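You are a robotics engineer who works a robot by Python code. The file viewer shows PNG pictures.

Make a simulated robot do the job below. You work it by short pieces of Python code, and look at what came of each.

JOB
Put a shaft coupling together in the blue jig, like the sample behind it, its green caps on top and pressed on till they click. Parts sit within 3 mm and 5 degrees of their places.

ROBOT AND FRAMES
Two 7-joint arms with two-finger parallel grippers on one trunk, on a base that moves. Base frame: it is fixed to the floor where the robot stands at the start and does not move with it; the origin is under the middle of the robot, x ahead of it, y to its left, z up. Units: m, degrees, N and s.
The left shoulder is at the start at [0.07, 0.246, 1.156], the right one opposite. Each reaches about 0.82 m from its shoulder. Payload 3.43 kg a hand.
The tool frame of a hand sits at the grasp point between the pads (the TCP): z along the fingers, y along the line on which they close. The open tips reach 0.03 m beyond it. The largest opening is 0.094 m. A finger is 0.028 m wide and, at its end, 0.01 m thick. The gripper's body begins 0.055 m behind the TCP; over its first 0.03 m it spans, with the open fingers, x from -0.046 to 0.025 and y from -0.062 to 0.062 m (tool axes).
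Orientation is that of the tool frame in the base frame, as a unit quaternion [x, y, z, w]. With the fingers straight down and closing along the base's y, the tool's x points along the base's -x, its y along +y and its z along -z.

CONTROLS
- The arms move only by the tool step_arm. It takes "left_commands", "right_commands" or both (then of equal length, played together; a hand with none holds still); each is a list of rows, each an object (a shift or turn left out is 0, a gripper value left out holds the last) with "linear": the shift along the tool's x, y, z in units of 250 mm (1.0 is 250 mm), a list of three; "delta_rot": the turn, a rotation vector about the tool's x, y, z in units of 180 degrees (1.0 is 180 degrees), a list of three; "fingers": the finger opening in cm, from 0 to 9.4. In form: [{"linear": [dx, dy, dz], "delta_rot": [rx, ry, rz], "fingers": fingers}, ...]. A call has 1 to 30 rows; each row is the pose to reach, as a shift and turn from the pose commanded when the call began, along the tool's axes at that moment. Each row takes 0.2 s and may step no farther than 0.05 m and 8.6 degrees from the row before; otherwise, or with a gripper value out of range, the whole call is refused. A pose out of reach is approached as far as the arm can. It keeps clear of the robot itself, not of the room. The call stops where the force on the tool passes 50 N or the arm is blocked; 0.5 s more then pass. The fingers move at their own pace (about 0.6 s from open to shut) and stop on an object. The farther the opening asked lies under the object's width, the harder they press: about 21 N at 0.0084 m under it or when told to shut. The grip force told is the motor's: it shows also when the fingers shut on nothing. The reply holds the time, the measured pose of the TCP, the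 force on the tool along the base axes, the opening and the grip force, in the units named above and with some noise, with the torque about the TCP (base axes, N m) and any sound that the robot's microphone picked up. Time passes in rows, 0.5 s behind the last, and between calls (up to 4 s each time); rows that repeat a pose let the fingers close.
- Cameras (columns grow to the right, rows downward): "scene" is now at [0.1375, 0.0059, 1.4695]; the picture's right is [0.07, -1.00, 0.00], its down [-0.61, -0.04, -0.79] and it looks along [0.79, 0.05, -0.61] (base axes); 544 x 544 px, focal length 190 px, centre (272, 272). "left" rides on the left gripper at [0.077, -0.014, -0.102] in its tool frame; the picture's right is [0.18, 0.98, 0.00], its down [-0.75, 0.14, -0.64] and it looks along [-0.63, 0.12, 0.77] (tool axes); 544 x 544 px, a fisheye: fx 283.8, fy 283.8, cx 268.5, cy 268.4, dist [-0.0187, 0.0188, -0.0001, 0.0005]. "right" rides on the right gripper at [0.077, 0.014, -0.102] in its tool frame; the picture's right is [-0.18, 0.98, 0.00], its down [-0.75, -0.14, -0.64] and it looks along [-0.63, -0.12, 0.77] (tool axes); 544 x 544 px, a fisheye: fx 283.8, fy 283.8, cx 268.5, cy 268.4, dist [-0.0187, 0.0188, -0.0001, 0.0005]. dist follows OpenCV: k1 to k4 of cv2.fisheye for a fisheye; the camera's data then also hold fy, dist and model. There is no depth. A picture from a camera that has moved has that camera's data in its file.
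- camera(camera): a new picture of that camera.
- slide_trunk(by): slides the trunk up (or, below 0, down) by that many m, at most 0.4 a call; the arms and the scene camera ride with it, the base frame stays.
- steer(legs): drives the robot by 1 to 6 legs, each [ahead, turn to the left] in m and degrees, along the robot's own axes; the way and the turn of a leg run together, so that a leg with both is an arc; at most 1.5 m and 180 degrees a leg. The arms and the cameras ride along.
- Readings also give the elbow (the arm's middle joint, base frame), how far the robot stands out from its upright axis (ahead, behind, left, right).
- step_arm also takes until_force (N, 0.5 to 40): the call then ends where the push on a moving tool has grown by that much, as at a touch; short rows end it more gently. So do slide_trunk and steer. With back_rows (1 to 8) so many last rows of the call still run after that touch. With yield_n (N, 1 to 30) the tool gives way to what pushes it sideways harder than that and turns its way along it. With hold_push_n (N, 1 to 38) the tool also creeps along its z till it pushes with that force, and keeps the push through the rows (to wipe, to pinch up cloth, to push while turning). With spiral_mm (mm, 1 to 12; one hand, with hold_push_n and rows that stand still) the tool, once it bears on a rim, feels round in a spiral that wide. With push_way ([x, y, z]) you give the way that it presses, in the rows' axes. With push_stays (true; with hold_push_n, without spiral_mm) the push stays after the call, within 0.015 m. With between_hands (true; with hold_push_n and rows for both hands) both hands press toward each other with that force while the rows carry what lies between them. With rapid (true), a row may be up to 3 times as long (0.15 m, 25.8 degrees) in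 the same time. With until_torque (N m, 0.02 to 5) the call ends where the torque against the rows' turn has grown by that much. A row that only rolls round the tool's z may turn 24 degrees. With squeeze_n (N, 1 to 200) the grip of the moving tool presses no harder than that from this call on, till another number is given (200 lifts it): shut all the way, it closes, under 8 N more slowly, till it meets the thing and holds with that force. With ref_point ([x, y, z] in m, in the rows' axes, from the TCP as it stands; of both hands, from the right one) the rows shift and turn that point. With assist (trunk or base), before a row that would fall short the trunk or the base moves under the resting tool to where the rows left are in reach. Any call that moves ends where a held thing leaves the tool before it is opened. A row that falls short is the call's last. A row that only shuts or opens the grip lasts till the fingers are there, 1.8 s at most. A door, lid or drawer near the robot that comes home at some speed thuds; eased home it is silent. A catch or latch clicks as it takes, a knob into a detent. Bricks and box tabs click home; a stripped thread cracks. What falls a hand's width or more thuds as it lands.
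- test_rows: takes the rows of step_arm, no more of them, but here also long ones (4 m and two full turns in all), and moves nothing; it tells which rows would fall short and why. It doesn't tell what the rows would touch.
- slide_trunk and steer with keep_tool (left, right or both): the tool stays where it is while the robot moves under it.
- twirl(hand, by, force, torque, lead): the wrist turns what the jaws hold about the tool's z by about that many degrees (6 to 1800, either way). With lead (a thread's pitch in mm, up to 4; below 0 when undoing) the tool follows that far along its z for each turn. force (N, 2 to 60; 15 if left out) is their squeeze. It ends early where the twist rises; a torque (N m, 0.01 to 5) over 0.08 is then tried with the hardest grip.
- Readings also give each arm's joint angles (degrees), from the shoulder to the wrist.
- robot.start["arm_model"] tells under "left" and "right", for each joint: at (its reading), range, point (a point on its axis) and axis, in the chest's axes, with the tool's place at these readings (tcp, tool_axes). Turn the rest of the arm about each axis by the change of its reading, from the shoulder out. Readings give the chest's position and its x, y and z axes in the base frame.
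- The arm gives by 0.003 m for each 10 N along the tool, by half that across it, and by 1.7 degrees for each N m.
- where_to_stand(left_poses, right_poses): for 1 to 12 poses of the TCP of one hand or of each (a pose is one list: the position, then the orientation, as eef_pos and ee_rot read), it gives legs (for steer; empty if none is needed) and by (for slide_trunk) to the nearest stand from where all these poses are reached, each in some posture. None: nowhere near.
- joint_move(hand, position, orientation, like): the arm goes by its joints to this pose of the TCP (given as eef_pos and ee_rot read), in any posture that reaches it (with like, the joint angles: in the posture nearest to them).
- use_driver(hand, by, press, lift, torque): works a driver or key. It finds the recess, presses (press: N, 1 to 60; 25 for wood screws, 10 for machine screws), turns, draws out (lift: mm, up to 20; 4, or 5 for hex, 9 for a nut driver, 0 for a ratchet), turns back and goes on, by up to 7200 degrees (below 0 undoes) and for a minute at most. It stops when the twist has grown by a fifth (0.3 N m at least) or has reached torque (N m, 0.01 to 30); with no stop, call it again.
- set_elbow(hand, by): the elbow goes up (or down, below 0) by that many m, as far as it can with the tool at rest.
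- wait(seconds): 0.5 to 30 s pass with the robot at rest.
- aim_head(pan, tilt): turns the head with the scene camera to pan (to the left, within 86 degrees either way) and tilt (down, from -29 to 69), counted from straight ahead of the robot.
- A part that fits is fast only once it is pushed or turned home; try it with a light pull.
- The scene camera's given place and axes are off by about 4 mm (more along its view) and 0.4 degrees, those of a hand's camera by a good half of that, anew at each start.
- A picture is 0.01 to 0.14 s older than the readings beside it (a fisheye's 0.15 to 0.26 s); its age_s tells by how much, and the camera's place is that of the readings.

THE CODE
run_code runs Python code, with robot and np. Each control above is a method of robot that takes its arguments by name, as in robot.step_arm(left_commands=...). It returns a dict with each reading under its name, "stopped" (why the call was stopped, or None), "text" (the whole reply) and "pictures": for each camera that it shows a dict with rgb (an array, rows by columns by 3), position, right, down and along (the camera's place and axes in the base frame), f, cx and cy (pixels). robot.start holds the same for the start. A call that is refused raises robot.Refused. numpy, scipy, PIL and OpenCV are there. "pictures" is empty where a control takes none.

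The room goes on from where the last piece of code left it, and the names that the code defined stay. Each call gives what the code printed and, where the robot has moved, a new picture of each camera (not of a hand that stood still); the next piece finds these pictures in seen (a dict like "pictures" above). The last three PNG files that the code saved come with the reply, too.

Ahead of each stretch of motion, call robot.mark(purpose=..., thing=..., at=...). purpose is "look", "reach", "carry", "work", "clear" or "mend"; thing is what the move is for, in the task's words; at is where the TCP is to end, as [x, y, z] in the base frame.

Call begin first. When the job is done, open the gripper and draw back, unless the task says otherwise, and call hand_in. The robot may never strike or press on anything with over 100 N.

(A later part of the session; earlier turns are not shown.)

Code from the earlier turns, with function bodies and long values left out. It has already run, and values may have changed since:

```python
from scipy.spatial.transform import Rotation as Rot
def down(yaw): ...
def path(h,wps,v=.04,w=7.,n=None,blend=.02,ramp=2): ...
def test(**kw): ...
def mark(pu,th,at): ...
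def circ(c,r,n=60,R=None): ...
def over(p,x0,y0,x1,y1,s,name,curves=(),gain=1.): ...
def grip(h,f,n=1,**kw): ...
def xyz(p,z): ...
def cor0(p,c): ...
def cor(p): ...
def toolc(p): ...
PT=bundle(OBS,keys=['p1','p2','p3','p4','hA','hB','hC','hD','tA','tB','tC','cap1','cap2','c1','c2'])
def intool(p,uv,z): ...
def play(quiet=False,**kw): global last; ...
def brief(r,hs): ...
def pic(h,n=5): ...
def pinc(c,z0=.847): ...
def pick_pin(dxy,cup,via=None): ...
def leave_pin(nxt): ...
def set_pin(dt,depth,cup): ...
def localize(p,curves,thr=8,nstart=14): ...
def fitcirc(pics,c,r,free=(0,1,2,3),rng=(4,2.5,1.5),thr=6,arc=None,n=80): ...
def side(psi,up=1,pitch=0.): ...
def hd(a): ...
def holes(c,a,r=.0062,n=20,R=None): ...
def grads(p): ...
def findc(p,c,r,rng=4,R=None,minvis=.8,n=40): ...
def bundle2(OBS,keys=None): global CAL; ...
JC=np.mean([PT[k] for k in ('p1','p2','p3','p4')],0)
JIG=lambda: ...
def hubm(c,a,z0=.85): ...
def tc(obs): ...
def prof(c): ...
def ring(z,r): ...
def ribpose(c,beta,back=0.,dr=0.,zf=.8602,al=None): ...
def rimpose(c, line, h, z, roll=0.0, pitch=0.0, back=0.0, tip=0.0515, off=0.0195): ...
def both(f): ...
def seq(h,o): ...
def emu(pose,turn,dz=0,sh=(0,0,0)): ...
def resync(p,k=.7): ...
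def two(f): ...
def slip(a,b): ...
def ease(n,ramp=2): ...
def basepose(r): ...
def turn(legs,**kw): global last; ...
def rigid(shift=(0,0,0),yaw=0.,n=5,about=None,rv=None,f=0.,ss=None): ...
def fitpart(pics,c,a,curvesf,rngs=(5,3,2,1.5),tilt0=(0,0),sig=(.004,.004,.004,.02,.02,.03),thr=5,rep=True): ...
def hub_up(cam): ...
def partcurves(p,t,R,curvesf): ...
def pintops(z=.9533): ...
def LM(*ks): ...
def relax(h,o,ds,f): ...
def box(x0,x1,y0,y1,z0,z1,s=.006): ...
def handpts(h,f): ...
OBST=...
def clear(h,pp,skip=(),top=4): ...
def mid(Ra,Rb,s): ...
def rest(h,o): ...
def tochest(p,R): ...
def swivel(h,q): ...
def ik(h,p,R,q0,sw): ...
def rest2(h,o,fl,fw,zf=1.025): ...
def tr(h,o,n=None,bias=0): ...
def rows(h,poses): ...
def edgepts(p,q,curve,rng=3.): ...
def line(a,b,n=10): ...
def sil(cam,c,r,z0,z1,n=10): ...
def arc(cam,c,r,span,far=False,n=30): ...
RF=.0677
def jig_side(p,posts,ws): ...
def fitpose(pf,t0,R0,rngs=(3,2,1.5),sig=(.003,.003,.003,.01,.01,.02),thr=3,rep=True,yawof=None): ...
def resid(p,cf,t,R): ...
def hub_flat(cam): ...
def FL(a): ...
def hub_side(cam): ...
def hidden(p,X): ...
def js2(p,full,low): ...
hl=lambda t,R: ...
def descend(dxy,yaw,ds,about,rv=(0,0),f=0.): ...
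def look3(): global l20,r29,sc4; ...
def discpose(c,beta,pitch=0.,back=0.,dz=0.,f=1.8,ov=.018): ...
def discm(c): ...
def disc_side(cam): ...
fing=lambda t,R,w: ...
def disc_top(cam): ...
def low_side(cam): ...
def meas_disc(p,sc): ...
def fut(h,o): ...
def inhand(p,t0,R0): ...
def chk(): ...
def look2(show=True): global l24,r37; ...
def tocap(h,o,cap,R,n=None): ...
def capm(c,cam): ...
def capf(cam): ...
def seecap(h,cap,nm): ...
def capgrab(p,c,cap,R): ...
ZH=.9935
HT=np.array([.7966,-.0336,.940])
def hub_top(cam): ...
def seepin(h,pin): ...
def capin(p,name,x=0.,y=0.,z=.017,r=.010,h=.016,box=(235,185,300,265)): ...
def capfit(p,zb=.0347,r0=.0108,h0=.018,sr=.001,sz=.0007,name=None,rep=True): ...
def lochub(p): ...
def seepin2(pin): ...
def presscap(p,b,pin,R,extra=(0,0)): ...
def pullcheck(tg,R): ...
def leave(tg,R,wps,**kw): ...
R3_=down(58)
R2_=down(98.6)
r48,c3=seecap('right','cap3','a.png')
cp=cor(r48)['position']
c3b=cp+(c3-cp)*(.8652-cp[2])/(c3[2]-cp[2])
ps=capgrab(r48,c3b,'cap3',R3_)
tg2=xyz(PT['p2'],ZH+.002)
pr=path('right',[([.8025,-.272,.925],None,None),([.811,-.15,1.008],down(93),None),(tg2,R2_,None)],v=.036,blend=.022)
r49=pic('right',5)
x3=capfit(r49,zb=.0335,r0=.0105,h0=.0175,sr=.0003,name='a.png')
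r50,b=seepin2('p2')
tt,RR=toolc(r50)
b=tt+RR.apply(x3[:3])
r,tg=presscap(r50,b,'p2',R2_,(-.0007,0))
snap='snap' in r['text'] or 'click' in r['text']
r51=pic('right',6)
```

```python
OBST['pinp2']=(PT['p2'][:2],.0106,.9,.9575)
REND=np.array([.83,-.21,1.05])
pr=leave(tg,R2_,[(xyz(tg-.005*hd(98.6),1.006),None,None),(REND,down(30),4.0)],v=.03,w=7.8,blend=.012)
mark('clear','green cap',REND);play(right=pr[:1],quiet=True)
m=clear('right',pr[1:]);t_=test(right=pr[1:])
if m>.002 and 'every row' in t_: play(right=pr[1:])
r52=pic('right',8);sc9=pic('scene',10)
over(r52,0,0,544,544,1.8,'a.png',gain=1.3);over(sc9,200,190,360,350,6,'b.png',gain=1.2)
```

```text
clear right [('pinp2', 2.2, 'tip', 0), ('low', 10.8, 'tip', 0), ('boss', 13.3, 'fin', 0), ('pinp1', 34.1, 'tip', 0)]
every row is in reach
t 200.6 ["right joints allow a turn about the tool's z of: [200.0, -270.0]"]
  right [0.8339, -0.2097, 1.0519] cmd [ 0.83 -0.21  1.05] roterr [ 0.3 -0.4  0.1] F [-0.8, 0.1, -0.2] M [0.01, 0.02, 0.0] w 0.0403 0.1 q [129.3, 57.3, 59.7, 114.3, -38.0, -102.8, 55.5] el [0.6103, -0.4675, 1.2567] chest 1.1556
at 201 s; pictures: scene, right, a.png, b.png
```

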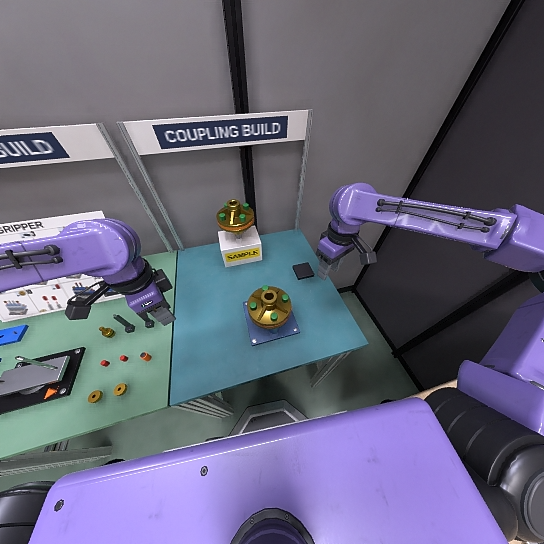

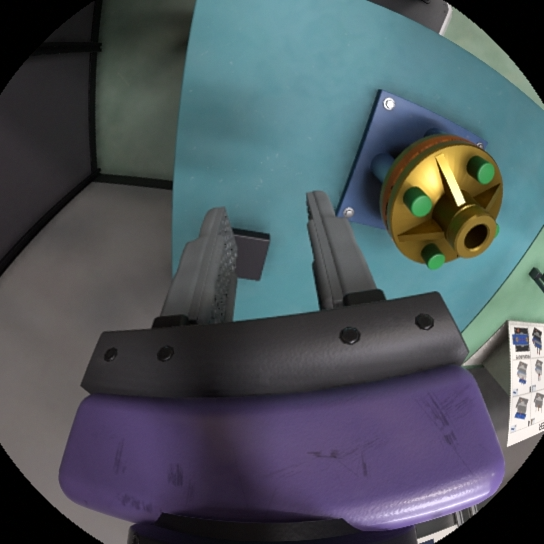

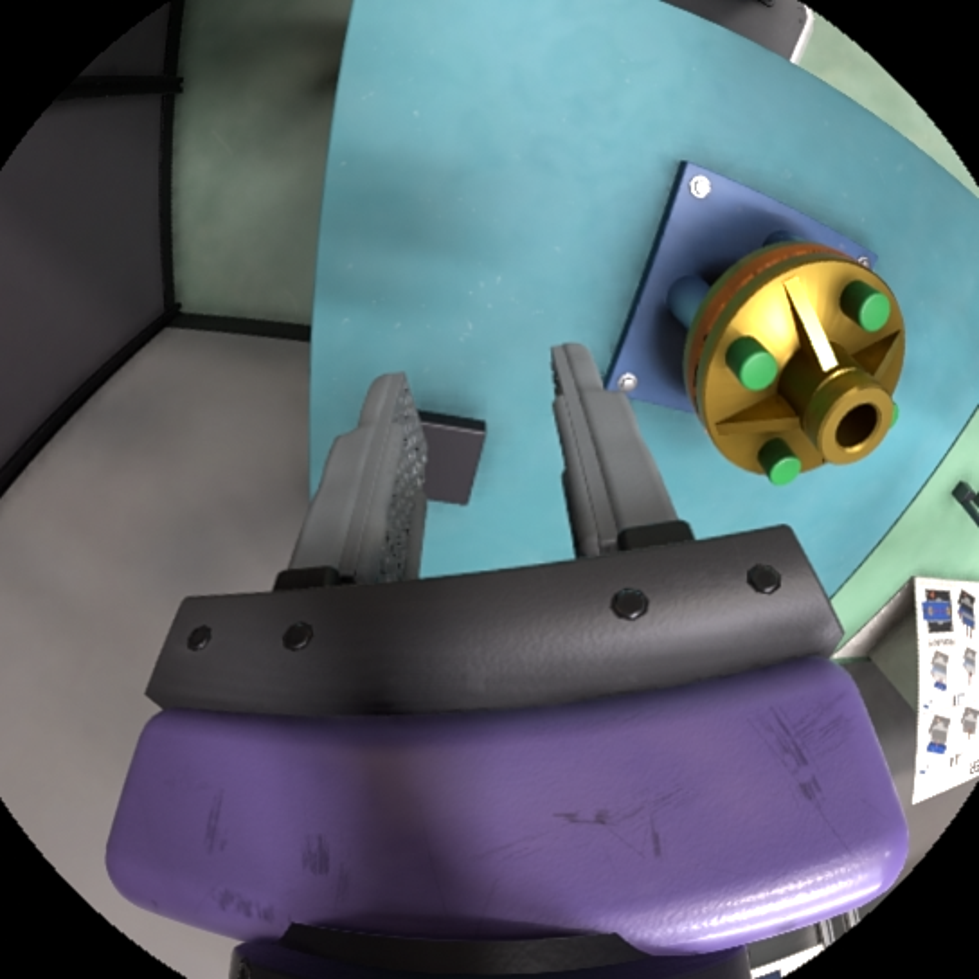

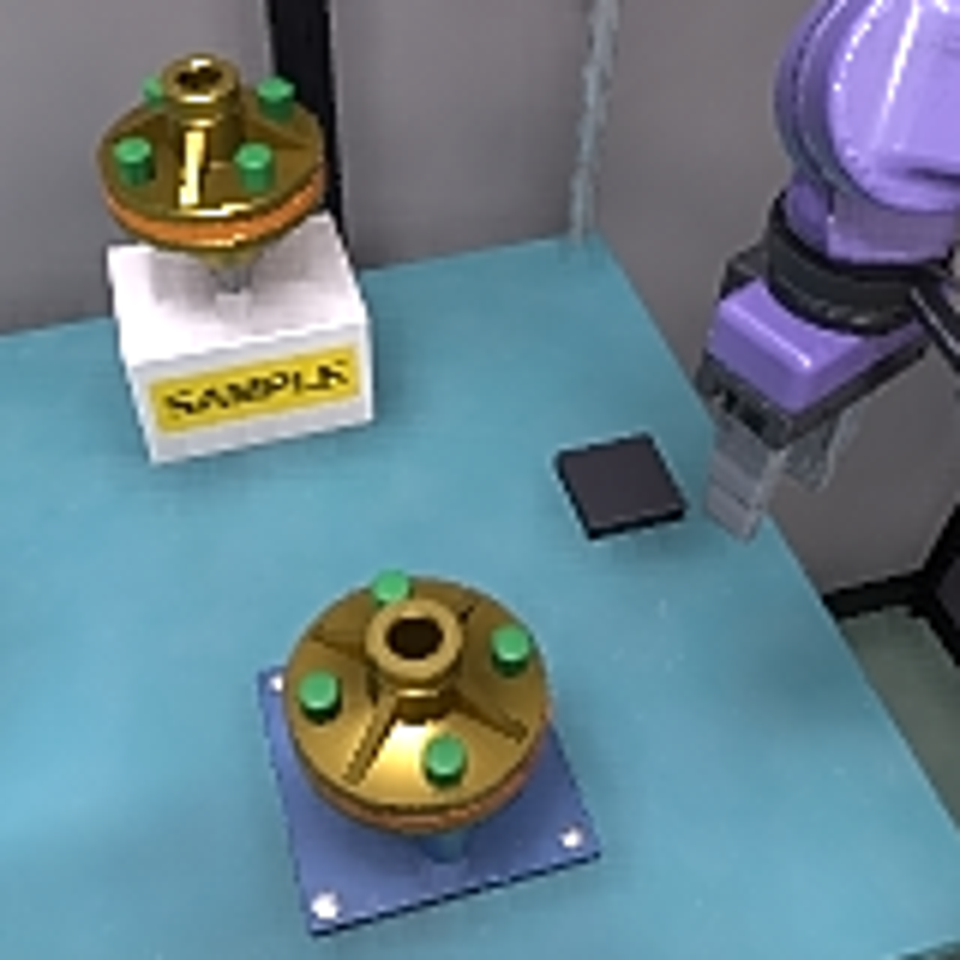

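```python
p=r52
cs=[circ(PT[k],.0066,28) for k in ('w1','w2','w3','w4') if PT[k][1]<JC[1]]+[circ(xyz(HT,.9395),RF,90),circ(xyz(HT,.9835),.0225,60)]
localize(p,cs,thr=4)
cc=[]
for k in ('p1','p2','p3','p4'): cc+=[np.r_[circ(xyz(PT[k],.9572),.0102,30),arc(cor(p)['position'],xyz(PT[k],.940),.0105,80,n=14)]]
over(p,365,120,525,285,6.5,'a.png',cc+cs,gain=1.2)
for k in ('p1','p2','p3'):
    t,R=fitpose([(p,capf)],xyz(PT[k],.9572),Rot.identity(),sig=(.001,.001,.002,1e-4,1e-4,1e-4),rep=False);print(k,np.round((t-xyz(PT[k],.9572))*1e3,1))
```

```text
loc n 151 rms 0.61 d [-0.4 -6.5  0.8 -5.6 15.5  1.1]
p1 [-0.5 -1.2  0.5]
p2 [-1.  -1.6  0.4]
p3 [ 0.1 -1.   0.5]
at 201 s; pictures: a.png
```

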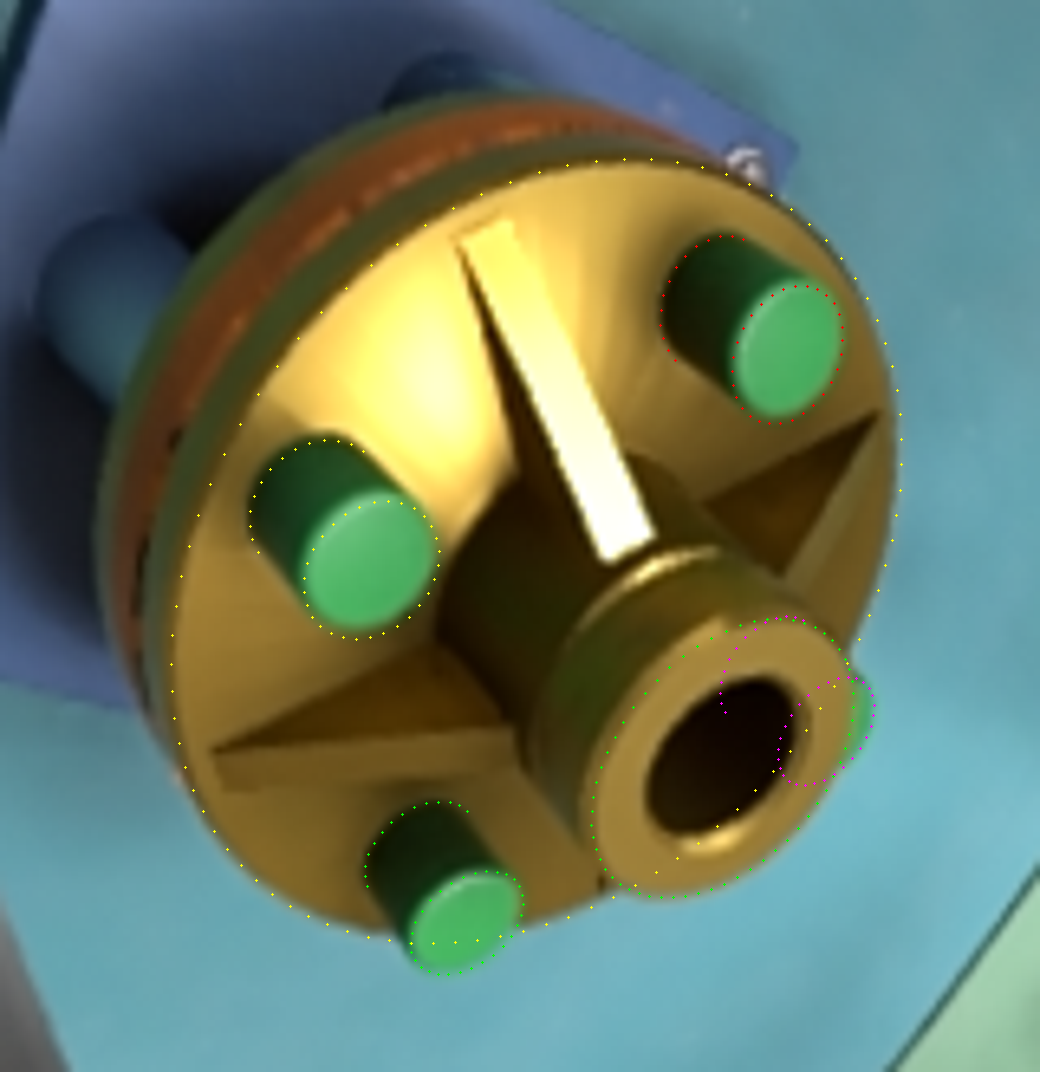

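Request:
hand_in()

```text
Handed in.
```

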